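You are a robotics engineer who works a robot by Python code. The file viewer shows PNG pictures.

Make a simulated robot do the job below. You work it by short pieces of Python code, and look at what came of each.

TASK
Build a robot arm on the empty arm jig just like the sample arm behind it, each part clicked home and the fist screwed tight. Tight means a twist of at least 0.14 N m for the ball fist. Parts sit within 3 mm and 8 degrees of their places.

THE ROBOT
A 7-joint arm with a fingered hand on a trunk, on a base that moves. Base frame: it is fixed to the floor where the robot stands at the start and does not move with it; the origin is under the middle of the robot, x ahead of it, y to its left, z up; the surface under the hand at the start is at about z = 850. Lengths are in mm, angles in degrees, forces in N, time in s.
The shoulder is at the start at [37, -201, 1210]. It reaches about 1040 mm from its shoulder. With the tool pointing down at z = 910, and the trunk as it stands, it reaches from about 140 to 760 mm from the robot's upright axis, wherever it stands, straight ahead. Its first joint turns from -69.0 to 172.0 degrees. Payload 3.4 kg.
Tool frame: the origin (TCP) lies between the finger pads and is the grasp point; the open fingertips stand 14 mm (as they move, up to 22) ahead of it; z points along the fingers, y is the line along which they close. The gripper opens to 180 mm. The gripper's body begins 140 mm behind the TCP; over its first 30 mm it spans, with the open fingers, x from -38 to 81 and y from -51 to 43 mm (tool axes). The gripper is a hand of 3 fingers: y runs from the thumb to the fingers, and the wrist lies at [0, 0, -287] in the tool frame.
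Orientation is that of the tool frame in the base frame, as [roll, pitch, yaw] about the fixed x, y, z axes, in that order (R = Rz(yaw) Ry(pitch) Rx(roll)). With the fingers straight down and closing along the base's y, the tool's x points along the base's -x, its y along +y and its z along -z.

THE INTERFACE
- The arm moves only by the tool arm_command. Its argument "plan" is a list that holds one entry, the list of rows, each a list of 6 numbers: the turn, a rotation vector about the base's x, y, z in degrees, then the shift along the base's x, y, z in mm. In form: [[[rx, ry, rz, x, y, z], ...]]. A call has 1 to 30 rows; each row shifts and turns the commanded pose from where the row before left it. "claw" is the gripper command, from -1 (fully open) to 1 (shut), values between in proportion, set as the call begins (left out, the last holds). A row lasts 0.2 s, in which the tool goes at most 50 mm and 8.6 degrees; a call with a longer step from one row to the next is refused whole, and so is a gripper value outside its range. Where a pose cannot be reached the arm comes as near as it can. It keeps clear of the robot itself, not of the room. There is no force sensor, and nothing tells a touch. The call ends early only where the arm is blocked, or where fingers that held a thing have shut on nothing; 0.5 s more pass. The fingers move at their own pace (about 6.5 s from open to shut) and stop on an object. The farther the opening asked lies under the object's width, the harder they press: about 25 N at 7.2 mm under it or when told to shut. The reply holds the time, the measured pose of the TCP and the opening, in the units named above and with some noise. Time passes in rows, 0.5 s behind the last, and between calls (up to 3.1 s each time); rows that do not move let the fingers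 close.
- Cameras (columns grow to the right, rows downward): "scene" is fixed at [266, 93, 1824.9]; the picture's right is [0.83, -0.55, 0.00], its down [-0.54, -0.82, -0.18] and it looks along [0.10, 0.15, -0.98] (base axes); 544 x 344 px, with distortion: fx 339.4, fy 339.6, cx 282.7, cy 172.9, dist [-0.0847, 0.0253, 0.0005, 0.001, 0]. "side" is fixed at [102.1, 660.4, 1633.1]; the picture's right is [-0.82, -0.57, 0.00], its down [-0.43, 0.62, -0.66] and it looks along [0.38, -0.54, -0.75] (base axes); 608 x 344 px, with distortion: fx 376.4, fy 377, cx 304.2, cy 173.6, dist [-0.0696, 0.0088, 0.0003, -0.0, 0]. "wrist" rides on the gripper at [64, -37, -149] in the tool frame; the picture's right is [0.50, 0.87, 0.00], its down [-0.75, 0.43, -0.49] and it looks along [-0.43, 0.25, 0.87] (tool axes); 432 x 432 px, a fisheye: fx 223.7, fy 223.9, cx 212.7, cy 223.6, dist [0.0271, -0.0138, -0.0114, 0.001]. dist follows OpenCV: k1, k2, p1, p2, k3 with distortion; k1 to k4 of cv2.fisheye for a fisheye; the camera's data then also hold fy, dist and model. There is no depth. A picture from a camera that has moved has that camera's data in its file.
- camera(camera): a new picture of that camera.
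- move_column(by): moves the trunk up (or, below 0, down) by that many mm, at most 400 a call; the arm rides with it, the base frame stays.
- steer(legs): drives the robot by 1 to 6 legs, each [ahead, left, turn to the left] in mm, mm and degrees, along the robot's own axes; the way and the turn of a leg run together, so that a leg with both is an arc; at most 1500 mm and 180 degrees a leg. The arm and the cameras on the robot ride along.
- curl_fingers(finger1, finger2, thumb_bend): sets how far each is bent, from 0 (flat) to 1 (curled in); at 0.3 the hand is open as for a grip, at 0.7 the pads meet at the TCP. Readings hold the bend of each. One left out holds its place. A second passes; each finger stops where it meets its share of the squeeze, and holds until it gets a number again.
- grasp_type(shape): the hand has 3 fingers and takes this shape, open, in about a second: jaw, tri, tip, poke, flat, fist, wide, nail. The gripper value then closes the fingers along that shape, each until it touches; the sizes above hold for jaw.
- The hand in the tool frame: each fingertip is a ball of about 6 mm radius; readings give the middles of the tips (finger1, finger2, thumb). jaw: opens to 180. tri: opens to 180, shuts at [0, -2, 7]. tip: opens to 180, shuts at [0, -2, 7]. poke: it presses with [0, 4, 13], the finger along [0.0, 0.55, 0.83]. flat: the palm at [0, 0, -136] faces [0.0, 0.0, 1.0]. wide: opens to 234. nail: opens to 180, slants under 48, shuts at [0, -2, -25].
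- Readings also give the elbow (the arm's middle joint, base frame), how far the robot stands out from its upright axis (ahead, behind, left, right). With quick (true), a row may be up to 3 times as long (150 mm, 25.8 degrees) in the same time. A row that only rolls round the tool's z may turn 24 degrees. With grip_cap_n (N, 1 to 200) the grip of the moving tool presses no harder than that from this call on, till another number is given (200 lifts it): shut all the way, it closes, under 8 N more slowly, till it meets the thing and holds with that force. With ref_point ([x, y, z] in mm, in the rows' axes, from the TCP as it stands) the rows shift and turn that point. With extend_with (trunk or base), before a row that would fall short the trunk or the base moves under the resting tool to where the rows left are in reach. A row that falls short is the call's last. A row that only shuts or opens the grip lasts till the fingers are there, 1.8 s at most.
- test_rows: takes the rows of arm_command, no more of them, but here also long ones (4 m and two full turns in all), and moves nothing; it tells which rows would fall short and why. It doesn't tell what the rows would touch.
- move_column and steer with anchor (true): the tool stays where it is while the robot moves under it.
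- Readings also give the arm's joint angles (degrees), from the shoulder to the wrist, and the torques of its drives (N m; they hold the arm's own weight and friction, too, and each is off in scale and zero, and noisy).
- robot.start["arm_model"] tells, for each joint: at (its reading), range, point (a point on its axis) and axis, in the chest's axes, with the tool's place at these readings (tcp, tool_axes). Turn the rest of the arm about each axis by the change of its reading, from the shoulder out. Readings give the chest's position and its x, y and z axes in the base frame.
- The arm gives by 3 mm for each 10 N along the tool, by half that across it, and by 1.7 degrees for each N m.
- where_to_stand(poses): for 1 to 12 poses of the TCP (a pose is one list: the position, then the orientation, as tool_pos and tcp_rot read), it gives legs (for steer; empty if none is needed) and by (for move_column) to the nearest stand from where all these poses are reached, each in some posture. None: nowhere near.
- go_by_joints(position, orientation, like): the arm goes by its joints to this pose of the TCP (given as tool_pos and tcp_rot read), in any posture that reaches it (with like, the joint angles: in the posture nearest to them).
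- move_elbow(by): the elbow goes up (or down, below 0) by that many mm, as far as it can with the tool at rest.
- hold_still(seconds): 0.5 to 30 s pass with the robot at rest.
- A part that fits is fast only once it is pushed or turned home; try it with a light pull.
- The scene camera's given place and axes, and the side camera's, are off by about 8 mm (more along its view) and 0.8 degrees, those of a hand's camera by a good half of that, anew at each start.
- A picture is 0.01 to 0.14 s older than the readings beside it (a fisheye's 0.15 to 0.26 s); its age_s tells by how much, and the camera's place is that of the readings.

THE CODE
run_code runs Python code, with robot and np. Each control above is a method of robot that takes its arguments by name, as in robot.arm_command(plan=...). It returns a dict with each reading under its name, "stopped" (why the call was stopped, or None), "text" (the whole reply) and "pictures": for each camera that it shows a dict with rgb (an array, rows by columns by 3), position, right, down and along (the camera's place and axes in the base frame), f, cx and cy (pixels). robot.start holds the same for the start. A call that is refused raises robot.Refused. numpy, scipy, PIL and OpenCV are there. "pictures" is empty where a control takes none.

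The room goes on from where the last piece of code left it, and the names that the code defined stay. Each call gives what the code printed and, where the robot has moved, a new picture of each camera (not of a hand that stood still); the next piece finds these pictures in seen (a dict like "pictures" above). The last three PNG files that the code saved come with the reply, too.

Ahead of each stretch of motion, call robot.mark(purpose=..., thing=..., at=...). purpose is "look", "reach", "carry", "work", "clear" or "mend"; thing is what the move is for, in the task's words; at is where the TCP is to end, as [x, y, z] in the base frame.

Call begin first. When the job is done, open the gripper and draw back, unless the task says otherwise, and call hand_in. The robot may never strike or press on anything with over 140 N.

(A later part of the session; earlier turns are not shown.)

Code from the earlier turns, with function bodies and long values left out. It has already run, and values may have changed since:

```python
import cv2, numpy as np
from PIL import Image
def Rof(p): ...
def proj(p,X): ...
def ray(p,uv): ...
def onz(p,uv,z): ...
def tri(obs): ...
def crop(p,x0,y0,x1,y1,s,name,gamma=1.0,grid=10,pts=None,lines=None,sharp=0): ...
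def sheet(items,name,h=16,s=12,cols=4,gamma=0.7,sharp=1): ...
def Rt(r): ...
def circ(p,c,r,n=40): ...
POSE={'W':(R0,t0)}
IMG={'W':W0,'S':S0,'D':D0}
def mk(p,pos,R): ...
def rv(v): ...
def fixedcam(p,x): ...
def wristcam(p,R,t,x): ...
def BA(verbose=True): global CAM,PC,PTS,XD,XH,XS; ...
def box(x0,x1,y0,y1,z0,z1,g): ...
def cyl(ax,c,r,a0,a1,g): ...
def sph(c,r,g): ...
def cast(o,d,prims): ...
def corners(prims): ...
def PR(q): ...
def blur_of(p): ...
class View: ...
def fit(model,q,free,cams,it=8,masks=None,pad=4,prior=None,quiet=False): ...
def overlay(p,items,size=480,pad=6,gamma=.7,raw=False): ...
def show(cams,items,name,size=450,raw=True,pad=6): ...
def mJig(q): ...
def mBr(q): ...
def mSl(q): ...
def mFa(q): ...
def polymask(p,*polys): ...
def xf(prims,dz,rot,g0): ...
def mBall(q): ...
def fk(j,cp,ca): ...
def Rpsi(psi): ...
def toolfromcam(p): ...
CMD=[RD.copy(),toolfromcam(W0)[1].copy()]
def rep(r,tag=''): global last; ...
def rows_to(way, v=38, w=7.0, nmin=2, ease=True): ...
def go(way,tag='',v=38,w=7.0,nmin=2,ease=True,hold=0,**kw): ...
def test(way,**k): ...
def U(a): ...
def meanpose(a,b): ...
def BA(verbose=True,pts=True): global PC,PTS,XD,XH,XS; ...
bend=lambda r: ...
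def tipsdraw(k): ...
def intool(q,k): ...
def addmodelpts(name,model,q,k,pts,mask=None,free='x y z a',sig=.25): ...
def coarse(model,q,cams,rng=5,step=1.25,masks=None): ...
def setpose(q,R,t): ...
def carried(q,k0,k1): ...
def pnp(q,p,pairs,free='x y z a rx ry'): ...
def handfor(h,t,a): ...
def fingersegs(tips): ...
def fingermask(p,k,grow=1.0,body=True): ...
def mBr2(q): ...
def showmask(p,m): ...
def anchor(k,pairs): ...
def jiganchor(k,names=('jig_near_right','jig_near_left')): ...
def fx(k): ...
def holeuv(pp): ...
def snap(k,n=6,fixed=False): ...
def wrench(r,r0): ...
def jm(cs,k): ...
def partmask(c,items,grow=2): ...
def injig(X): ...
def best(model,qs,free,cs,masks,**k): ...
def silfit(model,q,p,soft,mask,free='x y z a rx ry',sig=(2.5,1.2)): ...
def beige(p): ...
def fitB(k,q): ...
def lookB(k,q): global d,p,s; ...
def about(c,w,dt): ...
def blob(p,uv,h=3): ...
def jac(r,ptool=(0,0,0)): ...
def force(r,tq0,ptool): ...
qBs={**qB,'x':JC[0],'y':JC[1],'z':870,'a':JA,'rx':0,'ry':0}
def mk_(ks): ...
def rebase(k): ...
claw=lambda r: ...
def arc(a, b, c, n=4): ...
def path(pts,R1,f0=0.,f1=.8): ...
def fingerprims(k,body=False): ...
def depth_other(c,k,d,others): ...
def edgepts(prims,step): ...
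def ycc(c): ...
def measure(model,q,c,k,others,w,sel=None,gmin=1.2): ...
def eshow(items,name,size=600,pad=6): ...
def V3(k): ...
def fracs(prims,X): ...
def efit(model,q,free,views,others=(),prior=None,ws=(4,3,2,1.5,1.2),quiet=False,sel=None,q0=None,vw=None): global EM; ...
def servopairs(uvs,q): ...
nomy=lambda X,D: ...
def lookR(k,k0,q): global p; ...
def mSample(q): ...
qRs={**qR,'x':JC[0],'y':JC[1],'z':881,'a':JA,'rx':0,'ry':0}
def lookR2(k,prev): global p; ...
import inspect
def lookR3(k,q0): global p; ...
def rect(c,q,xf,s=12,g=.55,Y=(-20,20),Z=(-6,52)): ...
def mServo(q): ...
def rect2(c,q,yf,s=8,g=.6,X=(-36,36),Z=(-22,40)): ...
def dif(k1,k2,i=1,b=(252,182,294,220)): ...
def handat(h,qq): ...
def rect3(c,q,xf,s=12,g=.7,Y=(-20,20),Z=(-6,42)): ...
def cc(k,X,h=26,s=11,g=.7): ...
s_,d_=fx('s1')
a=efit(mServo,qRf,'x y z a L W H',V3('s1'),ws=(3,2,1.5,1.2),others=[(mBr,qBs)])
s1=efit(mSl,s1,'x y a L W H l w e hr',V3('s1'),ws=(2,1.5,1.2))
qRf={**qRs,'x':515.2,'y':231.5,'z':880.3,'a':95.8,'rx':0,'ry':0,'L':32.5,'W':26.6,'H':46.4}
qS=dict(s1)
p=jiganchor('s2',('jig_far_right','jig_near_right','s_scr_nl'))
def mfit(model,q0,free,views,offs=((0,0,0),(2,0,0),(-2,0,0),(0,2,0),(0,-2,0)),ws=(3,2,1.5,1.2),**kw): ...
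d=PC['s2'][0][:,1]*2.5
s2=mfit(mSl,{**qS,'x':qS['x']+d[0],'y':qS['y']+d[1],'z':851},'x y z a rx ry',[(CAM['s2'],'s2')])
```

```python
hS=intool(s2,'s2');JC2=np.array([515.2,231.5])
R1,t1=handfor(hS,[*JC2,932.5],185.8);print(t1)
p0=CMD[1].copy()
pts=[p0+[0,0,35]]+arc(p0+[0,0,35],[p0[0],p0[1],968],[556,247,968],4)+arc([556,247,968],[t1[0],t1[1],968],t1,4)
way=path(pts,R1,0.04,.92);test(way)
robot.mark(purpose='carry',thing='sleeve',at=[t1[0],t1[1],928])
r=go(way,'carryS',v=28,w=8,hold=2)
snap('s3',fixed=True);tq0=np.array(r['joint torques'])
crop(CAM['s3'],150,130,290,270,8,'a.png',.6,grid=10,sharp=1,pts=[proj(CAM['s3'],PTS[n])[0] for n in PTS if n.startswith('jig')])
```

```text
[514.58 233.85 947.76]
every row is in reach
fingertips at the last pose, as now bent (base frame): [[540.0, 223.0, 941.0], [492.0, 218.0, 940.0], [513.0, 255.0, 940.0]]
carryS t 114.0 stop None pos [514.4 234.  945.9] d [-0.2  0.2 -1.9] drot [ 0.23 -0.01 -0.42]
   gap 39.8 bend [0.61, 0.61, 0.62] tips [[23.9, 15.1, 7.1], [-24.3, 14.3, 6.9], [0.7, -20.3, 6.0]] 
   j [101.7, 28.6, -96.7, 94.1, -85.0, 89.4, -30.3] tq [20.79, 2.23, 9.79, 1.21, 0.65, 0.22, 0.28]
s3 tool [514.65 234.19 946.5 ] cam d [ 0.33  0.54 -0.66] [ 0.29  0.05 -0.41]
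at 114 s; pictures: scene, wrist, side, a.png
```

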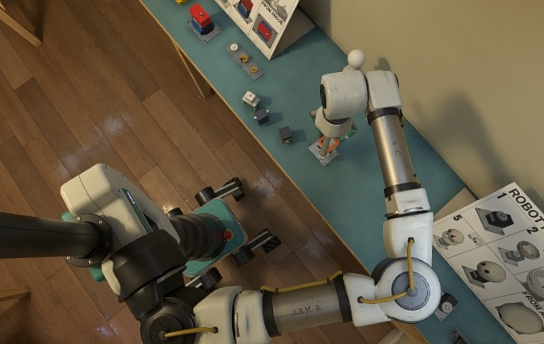

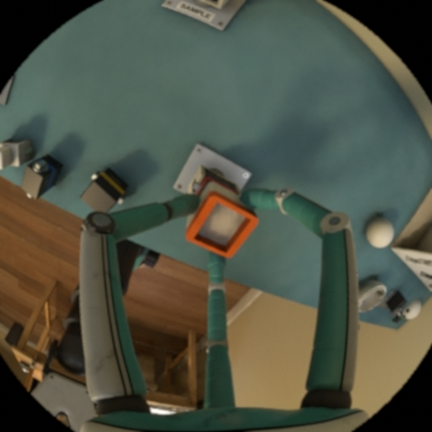

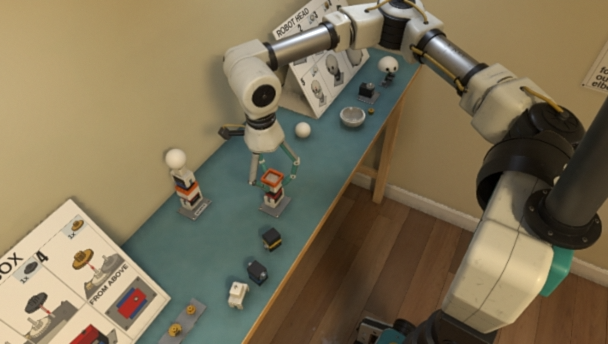

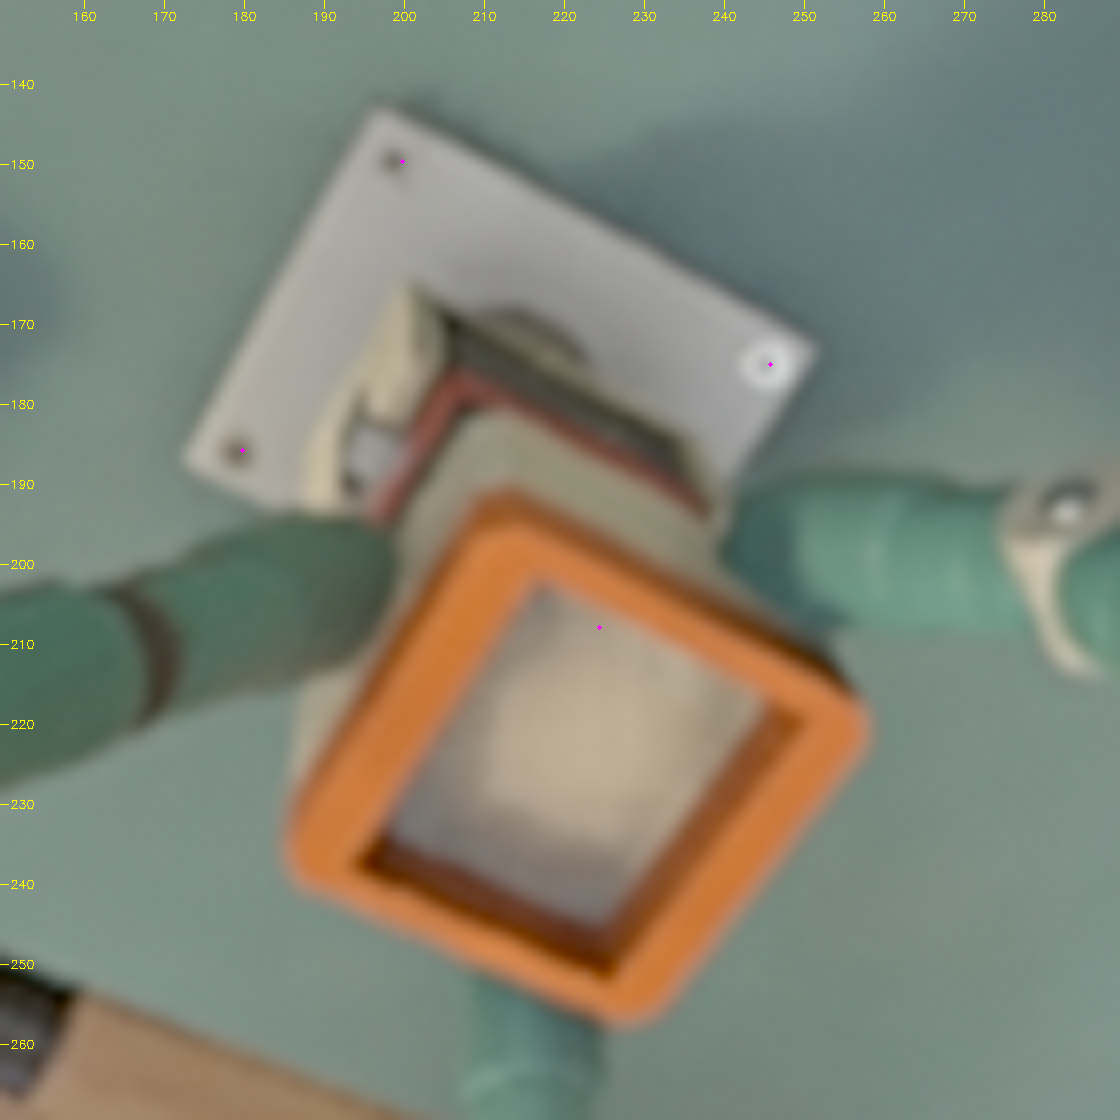

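```python
SCR=('jig_far_left','jig_near_left','jig_far_right')
STACK=[(mBr,qBs),(mServo,qRf)]
def lookS(k,q0,dosnap=True):
    global p
    if dosnap: snap(k,fixed=True)
    p=jiganchor(k,SCR)
    ew=mfit(mSl,q0(k),'x y z a rx ry',[(CAM[k],k)],others=STACK)
    print('fixed:',end='');efit(mSl,ew,'x y z a',V3(k)[1:],ws=(2,1.5,1.2),others=STACK)
    print('servo:',end='');efit(mServo,qRf,'x y a',[(CAM[k],k)],ws=(1.5,1.2),others=[(mBr,qBs),(mSl,ew)])
    print('brack:',end='');efit(mBr,qBs,'x y a',[(CAM[k],k)],ws=(1.5,1.2),others=[(mServo,qRf),(mSl,ew)])
    e=efit(mSl,ew,'x y z a rx ry',V3(k),ws=(2,1.5,1.2),others=STACK);eshow([(mSl,e)]+STACK,'b.png')
    print('intool',intool(e,k)[0]);return e
s3=lookS('s3',lambda k:carried(s2,'s2',k),False)
```

```text
anchor [-0.34 -0.38 -6.    0.13  0.13  0.22] res [ 1.38  0.45  0.33  1.01 -1.78 -1.6 ] tool [514.31 233.81 940.5 ] vs cmd [-0.27 -0.03 -7.26]
score 214 E x=514.91(0.15) y=230.43(0.12) z=925.11(0.17) a=-175.00(0.14) rx=0.52(0.18) ry=-0.02(0.22) n [289] mad 0.18
fixed:E x=514.31(0.28) y=230.82(0.20) z=923.74(0.34) a=-175.23(0.64) n [16, 101] mad 0.20
servo:E x=516.79(0.09) y=232.74(0.28) a=96.40(0.66) n [33] mad 0.09
brack:E x=517.20(0.33) y=233.02(0.14) a=96.52(0.36) n [49] mad 0.11
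E x=514.54(0.14) y=230.09(0.11) z=924.57(0.15) a=-174.99(0.14) rx=0.17(0.19) ry=0.30(0.23) n [288, 15, 103] mad 0.22
intool [-0.19  2.94 16.09]
at 114 s; pictures: b.png
```

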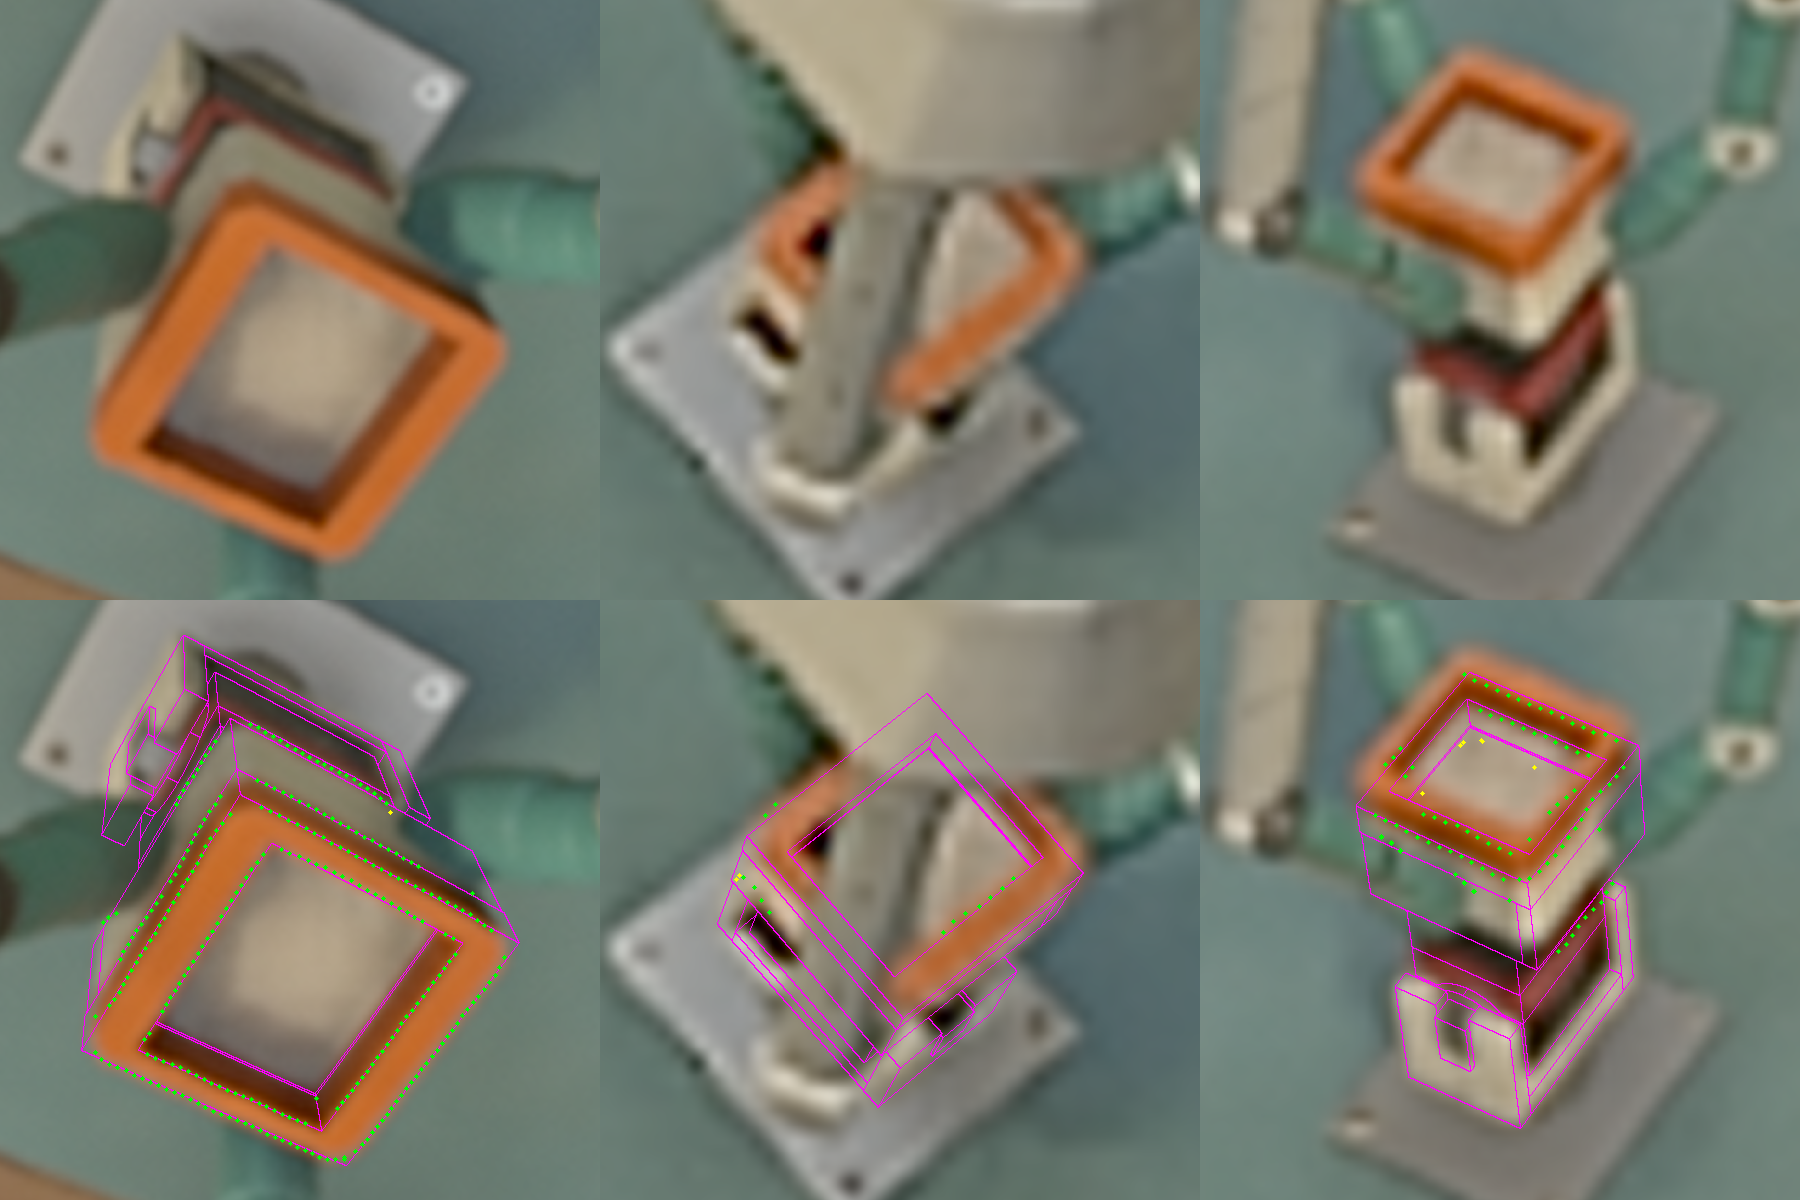

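```python
from scipy.ndimage import map_coordinates,minimum_filter
def blob2(p,uv,h=2.6):
    g=np.log(p['rgb'].mean(2).astype(np.float32)+5);D=cv2.GaussianBlur(g,(0,0),.6)-cv2.GaussianBlur(g,(0,0),1.2)
    x=np.arange(-h,h+.01,.05);Uu,Vv=np.meshgrid(uv[0]+x,uv[1]+x);a=map_coordinates(D,[Vv,Uu],order=3)
    m=(minimum_filter(a,5)==a);m[[0,-1]]=False;m[:,[0,-1]]=False;m&=np.hypot(Uu-uv[0],Vv-uv[1])<h
    if not m.any(): return None
    i=np.unravel_index(np.where(m,a,9).argmin(),a.shape);return (Uu[i],Vv[i])
def jiganchor(k,names):
    c=wristcam(IMG[k],*POSE[k],XH);pr=[(PTS[n],blob2(c,proj(c,PTS[n])[0])) for n in names];pr=[x for x in pr if x[1] is not None]
    return anchor(k,pr)
s3=lookS('s3',lambda k:carried(s2,'s2',k),False)
```

```text
anchor [ 0.62 -0.66 -0.17 -0.02 -0.02 -0.05] res [ 0.2   0.04 -0.11 -0.12 -0.04  0.07] tool [515.27 233.54 946.33] vs cmd [ 0.7  -0.31 -1.43]
score 214 E x=515.90(0.15) y=230.10(0.12) z=930.94(0.17) a=-175.26(0.14) rx=0.36(0.18) ry=-0.17(0.22) n [289] mad 0.18
fixed:E x=514.92(0.18) y=230.03(0.17) z=931.41(0.28) a=-174.81(0.40) n [14, 176] mad 0.15
servo:E x=516.56(0.10) y=230.56(0.34) a=96.27(0.70) n [36] mad 0.10
brack:E x=514.82(0.25) y=230.79(0.20) a=94.75(0.34) n [48] mad 0.09
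E x=515.49(0.09) y=229.90(0.09) z=930.61(0.09) a=-175.34(0.13) rx=0.30(0.16) ry=0.38(0.18) n [291, 14, 164] mad 0.15
intool [-0.22  2.82 15.88]
at 114 s; pictures: b.png
```

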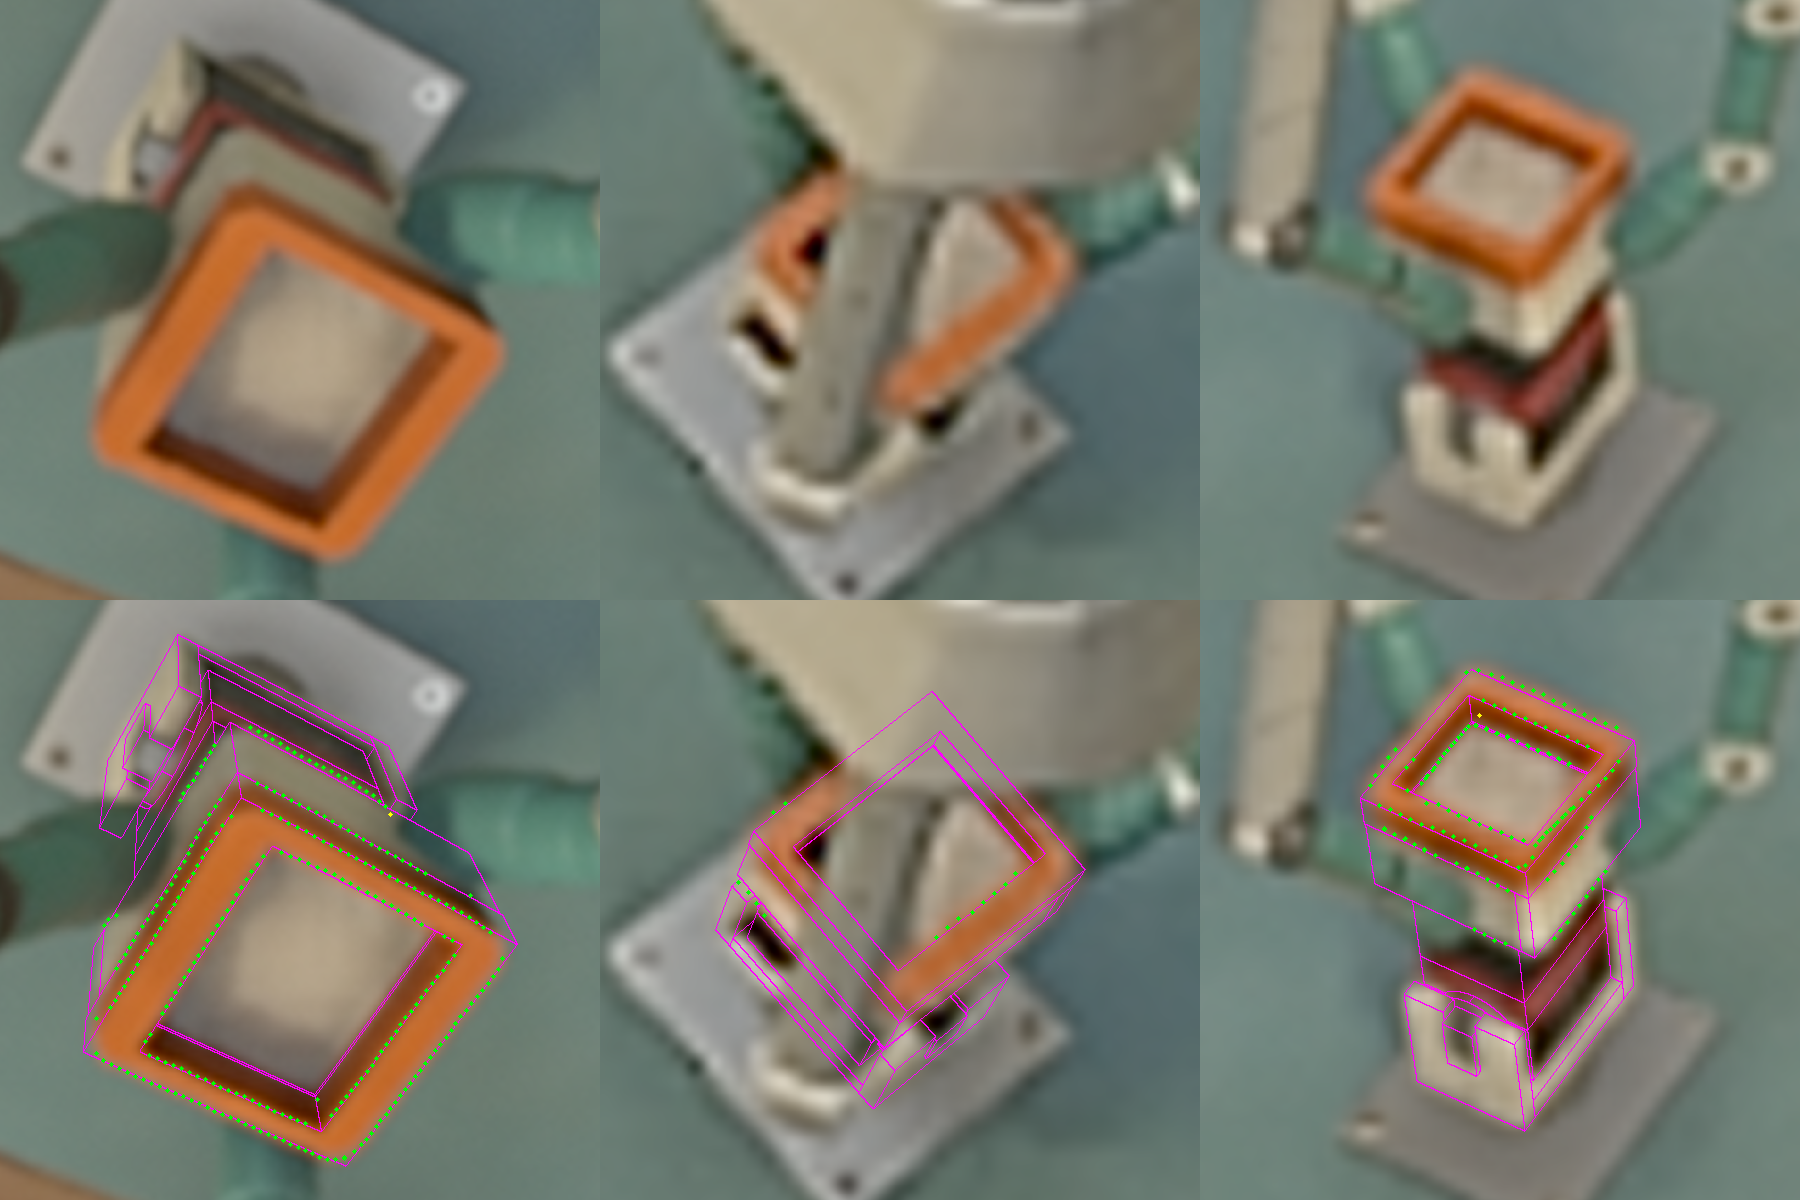

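```python
R1,t1=about([515.4,230,931],[-0.3,0,0.95],[-0.2,1.3,-2.2])
robot.mark(purpose='carry',thing='sleeve',at=[t1[0],t1[1],929])
r=go([(R1,t1)],'alignS',nmin=1,hold=1)
force(r,tq0,[0,3,10])
s4=lookS('s4',lambda k:carried(s3,'s3',k))
```

```text
alignS t 114.6 stop None pos [515.  234.6 945. ] d [ 0.7 -0.6 -0.5] drot [ 0.02  0.04 -0.37]
   gap 39.6 bend [0.61, 0.61, 0.62] tips [[23.9, 15.1, 7.1], [-24.3, 14.3, 6.9], [0.7, -20.3, 6.0]] 
   j [101.7, 28.1, -96.9, 94.0, -85.3, 89.6, -30.9] tq [20.88, 1.61, 9.48, 0.68, 0.54, 0.27, 0.2]
   F by hand [ 0.3 -0.2 -0.3]
s4 tool [515.04 234.25 944.56] cam d [ 0.76 -1.31 -1.41] [-0.15  0.   -0.29]
anchor [ 0.02  0.24  0.49 -0.02 -0.03 -0.13] res [ 0.09 -0.07 -0.23 -0.35  0.11  0.42] tool [515.06 234.49 945.05] vs cmd [ 0.75 -0.73 -0.49]
score 213 E x=515.77(0.15) y=230.63(0.12) z=929.63(0.17) a=-174.15(0.13) rx=-0.35(0.18) ry=-0.09(0.22) n [292] mad 0.18
fixed:E x=515.12(0.20) y=230.88(0.18) z=929.47(0.30) a=-173.83(0.41) n [15, 172] mad 0.15
servo:E x=516.57(0.09) y=231.12(0.35) a=96.80(0.52) n [35] mad 0.13
brack:E x=515.39(0.35) y=231.12(0.17) a=96.16(0.45) n [41] mad 0.06
E x=515.26(0.10) y=230.33(0.09) z=929.13(0.09) a=-174.26(0.13) rx=-0.61(0.16) ry=0.56(0.19) n [290, 15, 164] mad 0.16
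intool [-0.34  3.15 16.15]
at 115 s; pictures: scene, wrist, side, b.png
```

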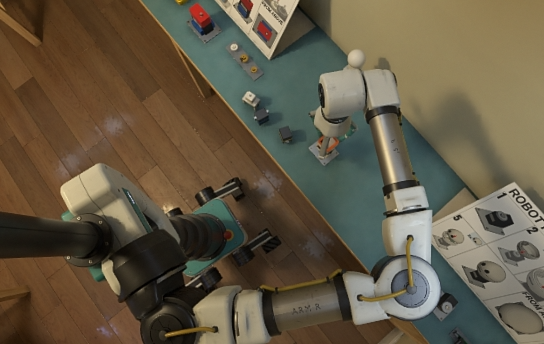

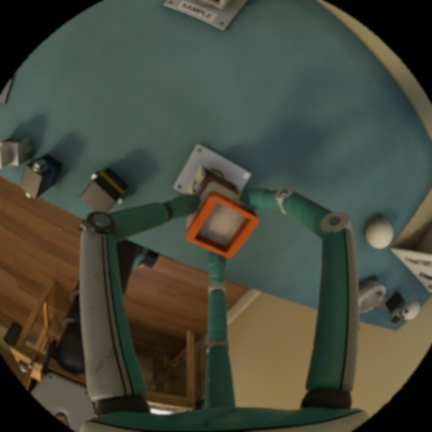

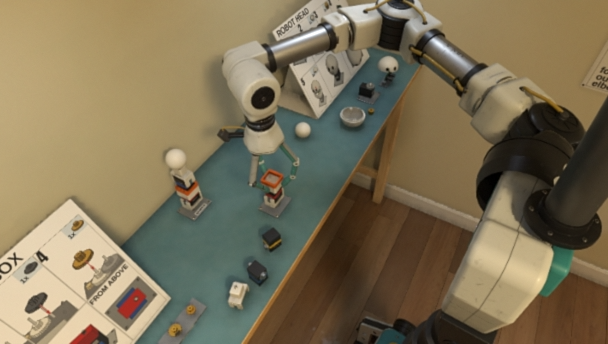

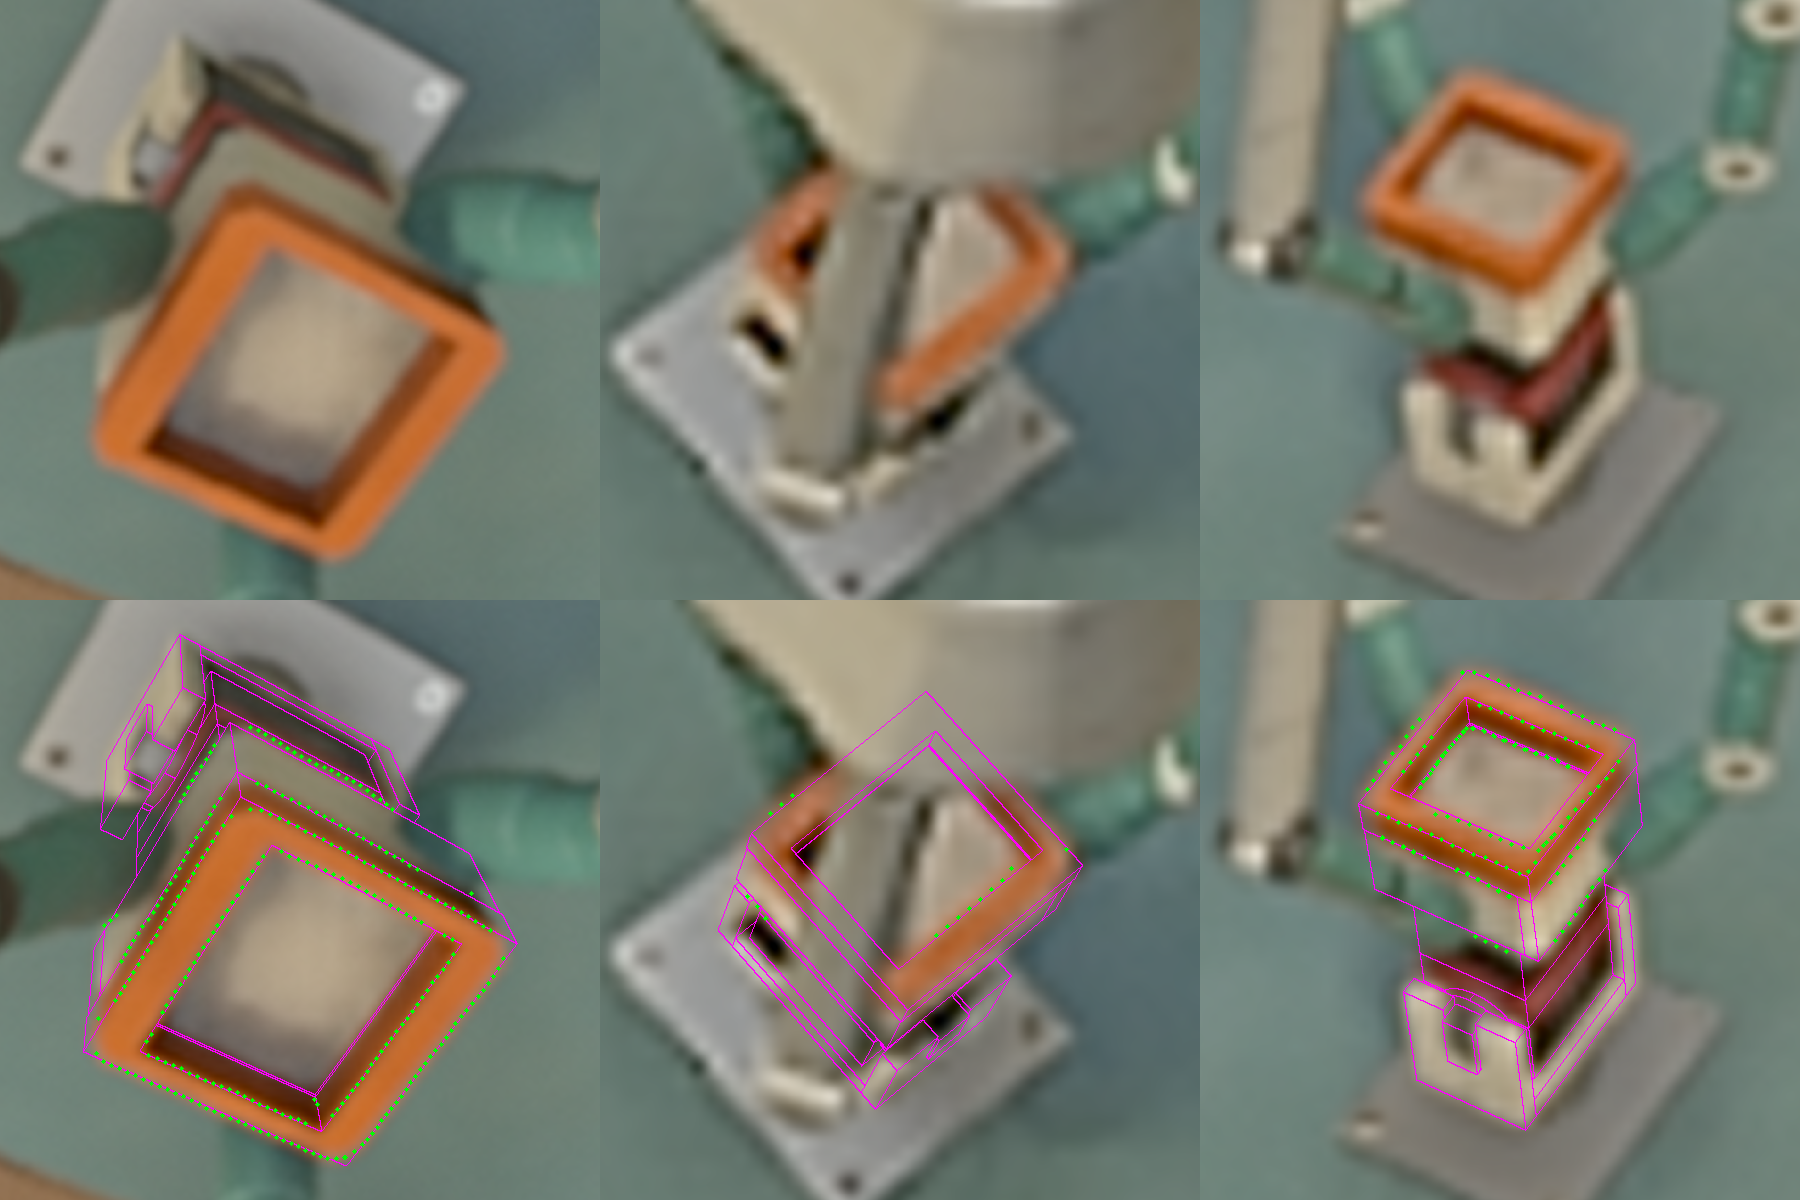

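```python
R1,t1=about([515.4,230.7,929],[0.3,0,0],[-0.2,0.75,-1.0])
robot.mark(purpose='carry',thing='sleeve',at=[t1[0],t1[1],929])
r=go([(R1,t1),(R1,t1+[0,0,-5])],'insS',v=1.8,hold=1,ease=False)
force(r,tq0,[0,3,10])
s5=lookS('s5',lambda k:carried(s4,'s4',k))
```

```text
insS t 115.7 stop None pos [514.2 235.7 939.4] d [ 0.1 -0.2 -0.2] drot [-0.04 -0.34 -0.37]
   gap 39.5 bend [0.61, 0.61, 0.62] tips [[23.9, 15.1, 7.1], [-24.3, 14.3, 6.9], [0.9, -21.1, 6.5]] 
   j [101.2, 28.3, -96.9, 94.5, -85.9, 88.8, -30.6] tq [20.25, 1.08, 9.62, 1.64, 0.67, -0.11, 0.27]
   F by hand [ 0.   1.2 -1.5]
s5 tool [514.11 235.86 939.52] cam d [-0.08  0.14  0.09] [-0.06 -0.21 -0.4 ]
anchor [ 0.2  -0.37  0.8  -0.01 -0.01 -0.03] res [ 0.05  0.   -0.19 -0.03  0.17  0.05] tool [514.31 235.49 940.32] vs cmd [ 0.2  -0.39  0.76]
score 213 E x=515.32(0.12) y=232.00(0.14) z=925.07(0.17) a=-174.13(0.13) rx=-0.30(0.20) ry=-0.72(0.19) n [295] mad 0.19
fixed:E x=514.76(0.19) y=231.74(0.17) z=924.13(0.29) a=-173.74(0.39) n [14, 174] mad 0.14
servo:E x=516.75(0.07) y=230.45(0.28) a=96.73(0.46) n [35] mad 0.07
brack:E x=515.17(0.74) y=231.12(0.26) a=94.66(1.51) n [28] mad 0.04
E x=514.58(0.10) y=231.40(0.10) z=924.24(0.09) a=-174.28(0.14) rx=-0.89(0.19) ry=0.14(0.20) n [290, 14, 168] mad 0.15
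intool [-0.36  3.16 16.29]
at 116 s; pictures: scene, wrist, side, b.png
```

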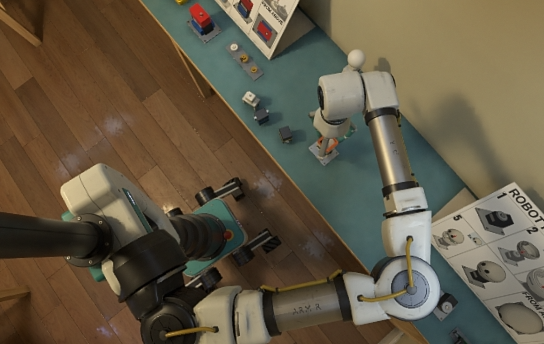

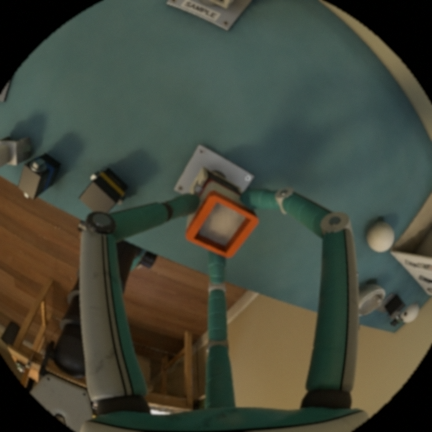

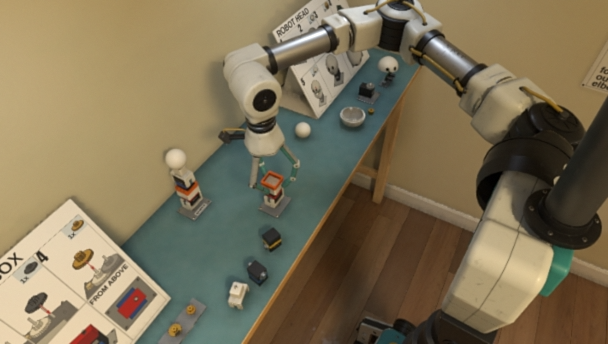

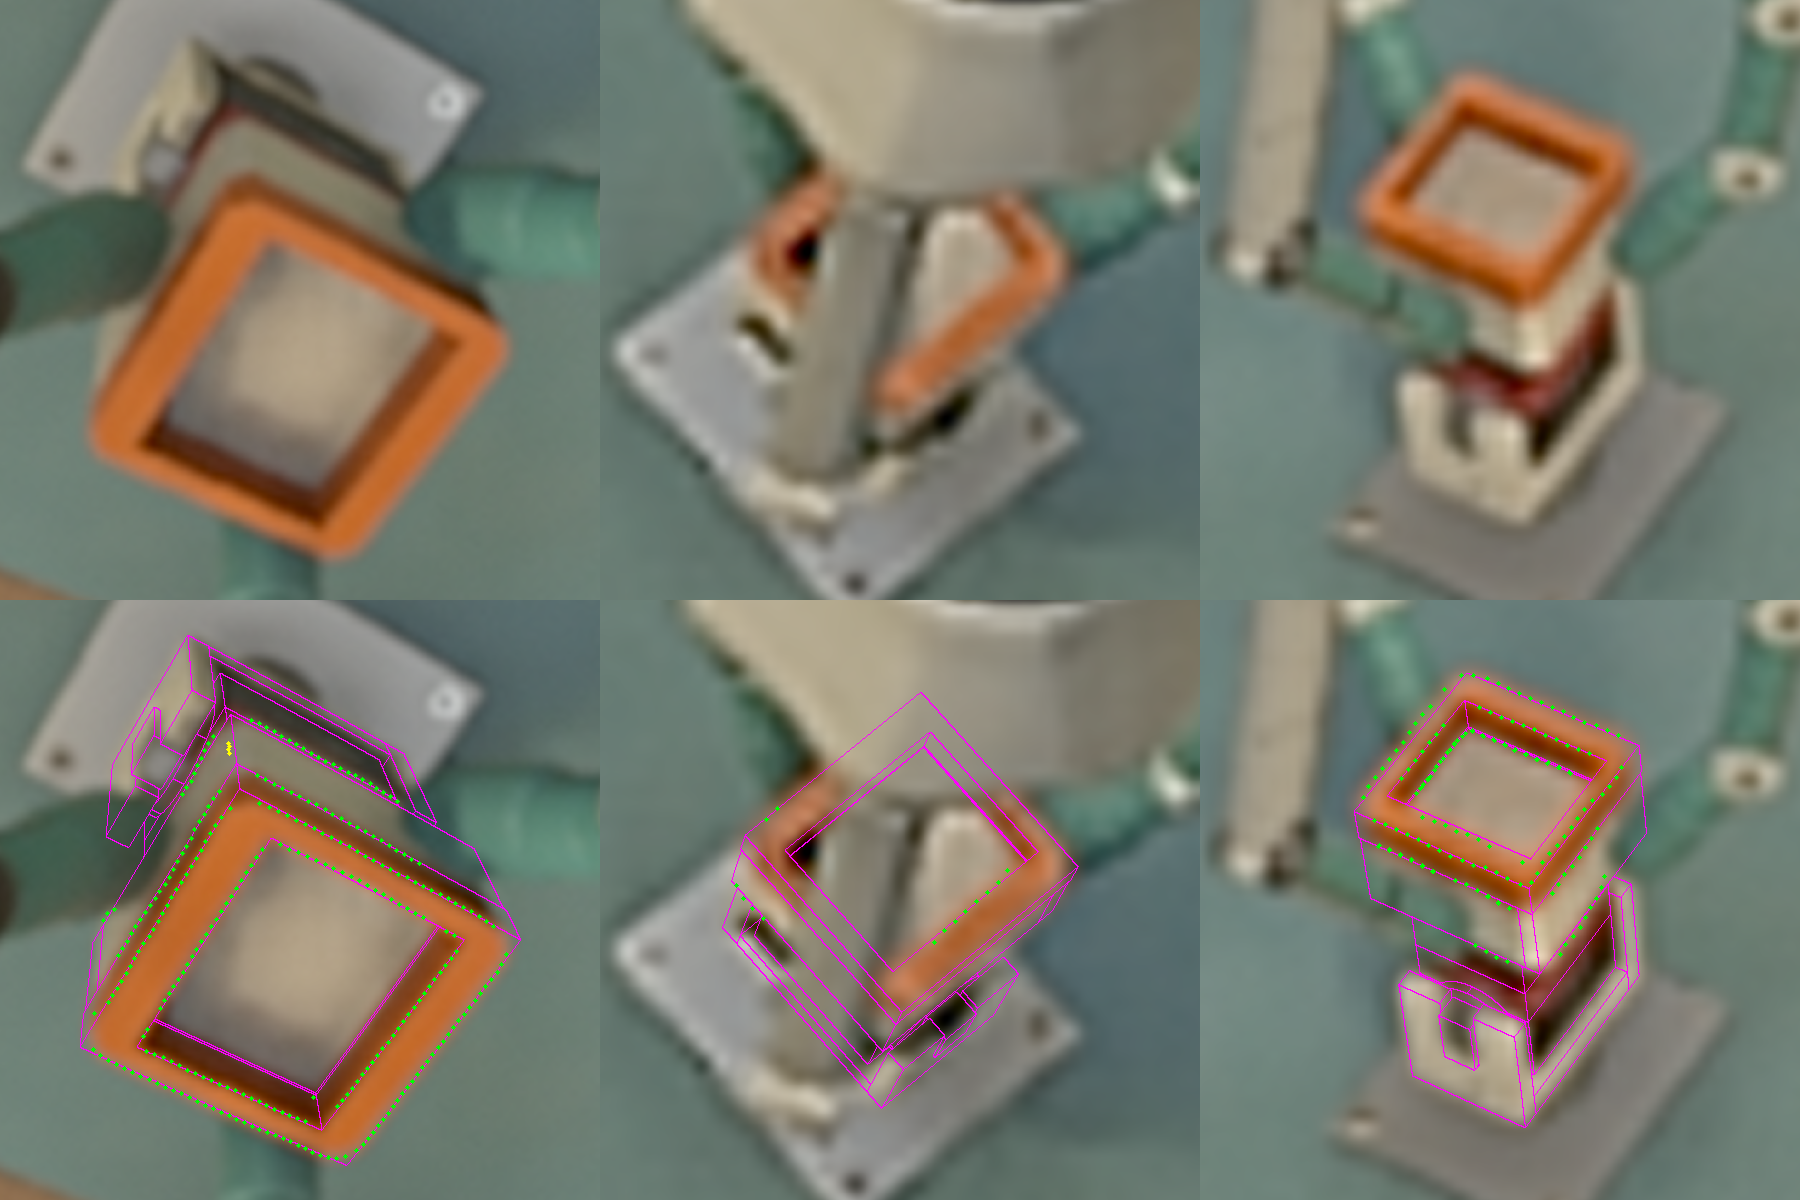

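```python
t1=CMD[1]+[0.2,-0.3,0];t1[2]=920.5
robot.mark(purpose='work',thing='sleeve (press it home)',at=[t1[0],t1[1],928])
r=go([(rv([0.3,0.3,0])@CMD[0],t1)],'pressS',v=4,hold=1,ease=False)
force(r,tq0,[0,3,10])
s6=lookS('s6',lambda k:{**s5,'z':POSE[k][1][2]-14.8})
```

```text
pressS t 117.0 stop None pos [514.8 236.7 927.5] d [0.5 1.1 7. ] drot [ 0.12 -0.28 -0.47]
   gap 38.7 bend [0.6, 0.6, 0.63] tips [[23.9, 15.1, 7.1], [-23.4, 15.9, 6.8], [-0.1, -20.3, 6.6]] 
   j [100.0, 28.4, -97.2, 94.0, -86.5, 87.8, -31.1] tq [13.11, 0.96, 3.61, 1.49, -0.35, -0.54, 0.21]
   F by hand [  1.    1.5 -17.5]
s6 tool [514.73 236.66 927.78] cam d [0.34 1.04 7.55] [ 0.26 -0.25 -0.4 ]
anchor [ 0.07 -1.01  0.59 -0.02  0.    0.03] res [-0.07 -0.06  0.05  0.12  0.08 -0.02] tool [514.79 235.65 928.37] vs cmd [0.48 0.07 7.87]
score 210 E x=515.62(0.14) y=231.68(0.17) z=913.69(0.20) a=-173.85(0.14) rx=0.66(0.24) ry=-0.09(0.20) n [290] mad 0.19
fixed:E x=514.90(0.23) y=231.62(0.21) z=913.92(0.36) a=-173.97(0.43) n [16, 167] mad 0.15
servo:E x=516.11(0.23) y=234.56(0.34) a=125.07(0.77) n [18] mad 0.14
brack:E x=515.04(0.92) y=231.57(0.16) a=94.01(1.42) n [34] mad 0.08
E x=515.24(0.11) y=231.31(0.10) z=913.31(0.10) a=-174.03(0.14) rx=0.24(0.18) ry=0.37(0.22) n [290, 15, 160] mad 0.17
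intool [-0.12  3.64 15.25]
at 117 s; pictures: scene, wrist, side, b.png
```

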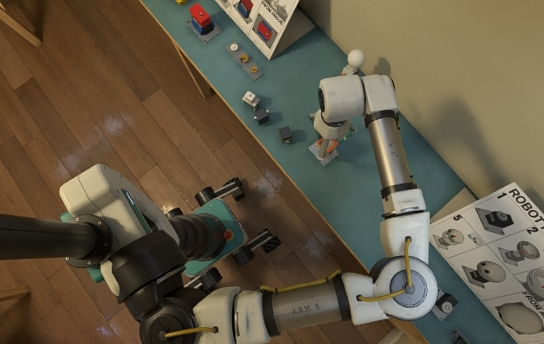

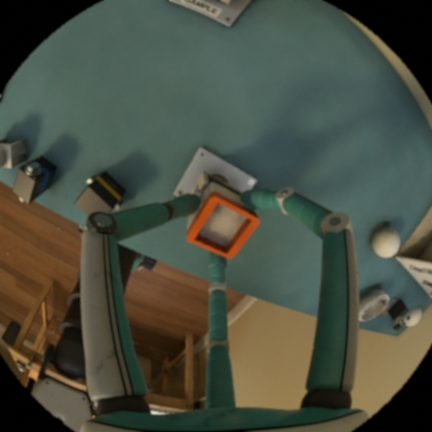

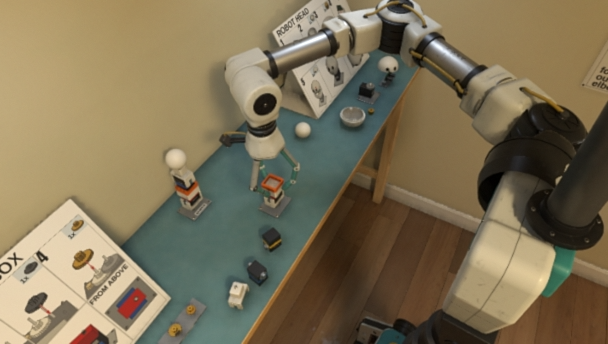

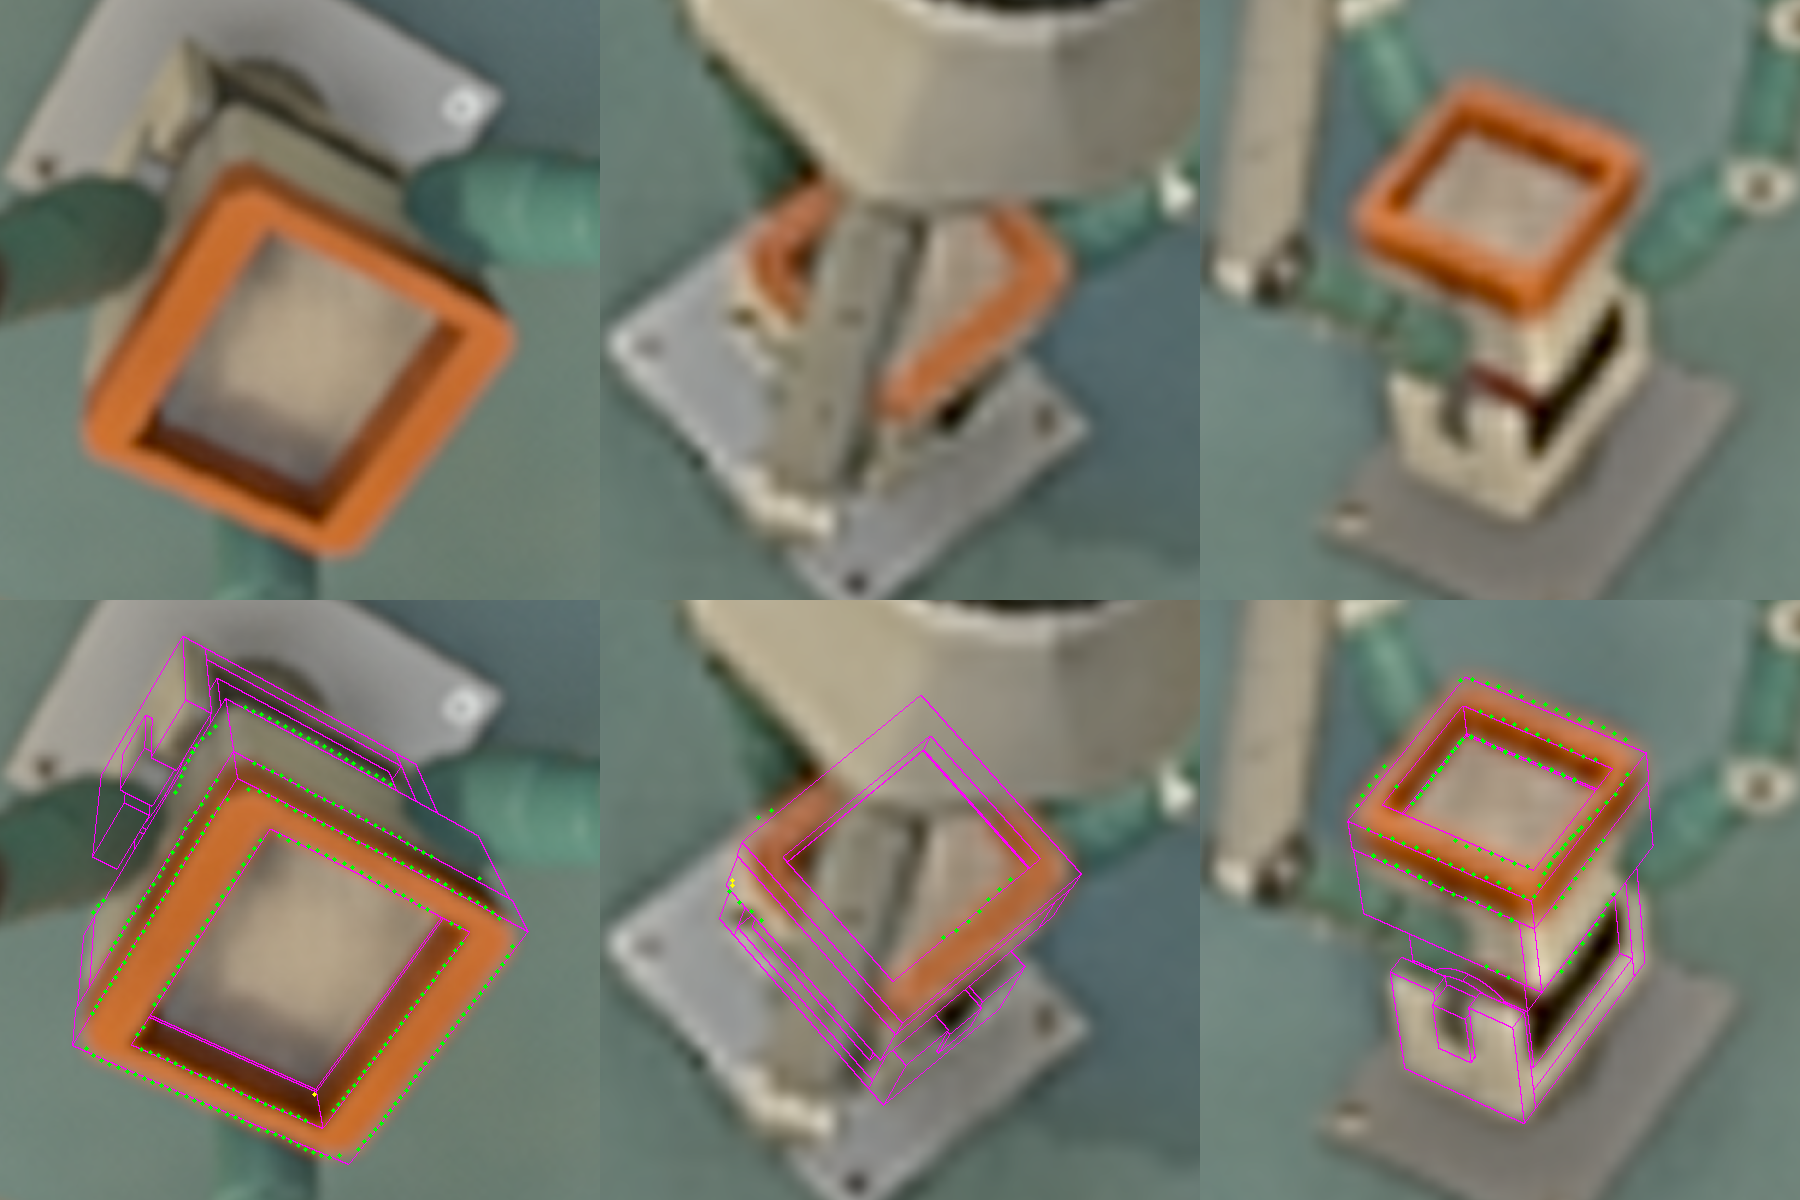

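```python
t1=CMD[1].copy();t1[2]=933.2
robot.mark(purpose='work',thing='sleeve (light pull to check the click)',at=list(t1))
r=go([(CMD[0],t1)],'pullS',v=7,hold=1)
force(r,tq0,[0,3,10])
s7=lookS('s7',lambda k:{**s6,'z':POSE[k][1][2]-16})
Image.fromarray(dif('s7','s6',b=(250,168,296,214))).save('a.png')
```

```text
pullS t 118.2 stop None pos [515.  235.5 929.3] d [ 0.7 -0.1 -3.9] drot [ 0.09  0.02 -0.37]
   gap 38.6 bend [0.6, 0.6, 0.63] tips [[23.9, 15.1, 7.1], [-23.4, 15.9, 6.8], [-0.1, -20.3, 6.6]] 
   j [100.2, 28.4, -97.0, 94.2, -86.2, 88.3, -31.1] tq [23.71, 2.6, 11.87, 1.32, 0.99, 0.2, 0.32]
   F by hand [0.1 0.3 5.8]
s7 tool [515.01 236.04 929.21] cam d [ 0.7   1.   -4.08] [ 0.15  0.02 -0.35]
anchor [-0.2  -0.38  0.22 -0.02 -0.   -0.02] res [-0.08 -0.13  0.1  -0.   -0.01  0.16] tool [514.81 235.66 929.43] vs cmd [ 0.5   0.07 -3.77]
score 210 E x=515.50(0.15) y=231.46(0.18) z=913.57(0.21) a=-174.14(0.14) rx=0.43(0.25) ry=0.05(0.21) n [291] mad 0.19
fixed:E x=514.78(0.22) y=231.65(0.20) z=914.24(0.34) a=-174.31(0.44) n [17, 164] mad 0.15
servo:E x=515.06(19.90) y=232.94(2.17) a=94.84(17.77) n [2] mad 0.02
brack:E x=513.86(0.51) y=231.48(0.14) a=91.97(0.85) n [37] mad 0.11
E x=515.29(0.10) y=231.25(0.11) z=913.38(0.10) a=-174.17(0.14) rx=0.21(0.20) ry=0.30(0.20) n [290, 16, 160] mad 0.19
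intool [-0.02  3.64 16.25]
at 118 s; pictures: scene, wrist, side, b.png, a.png
```

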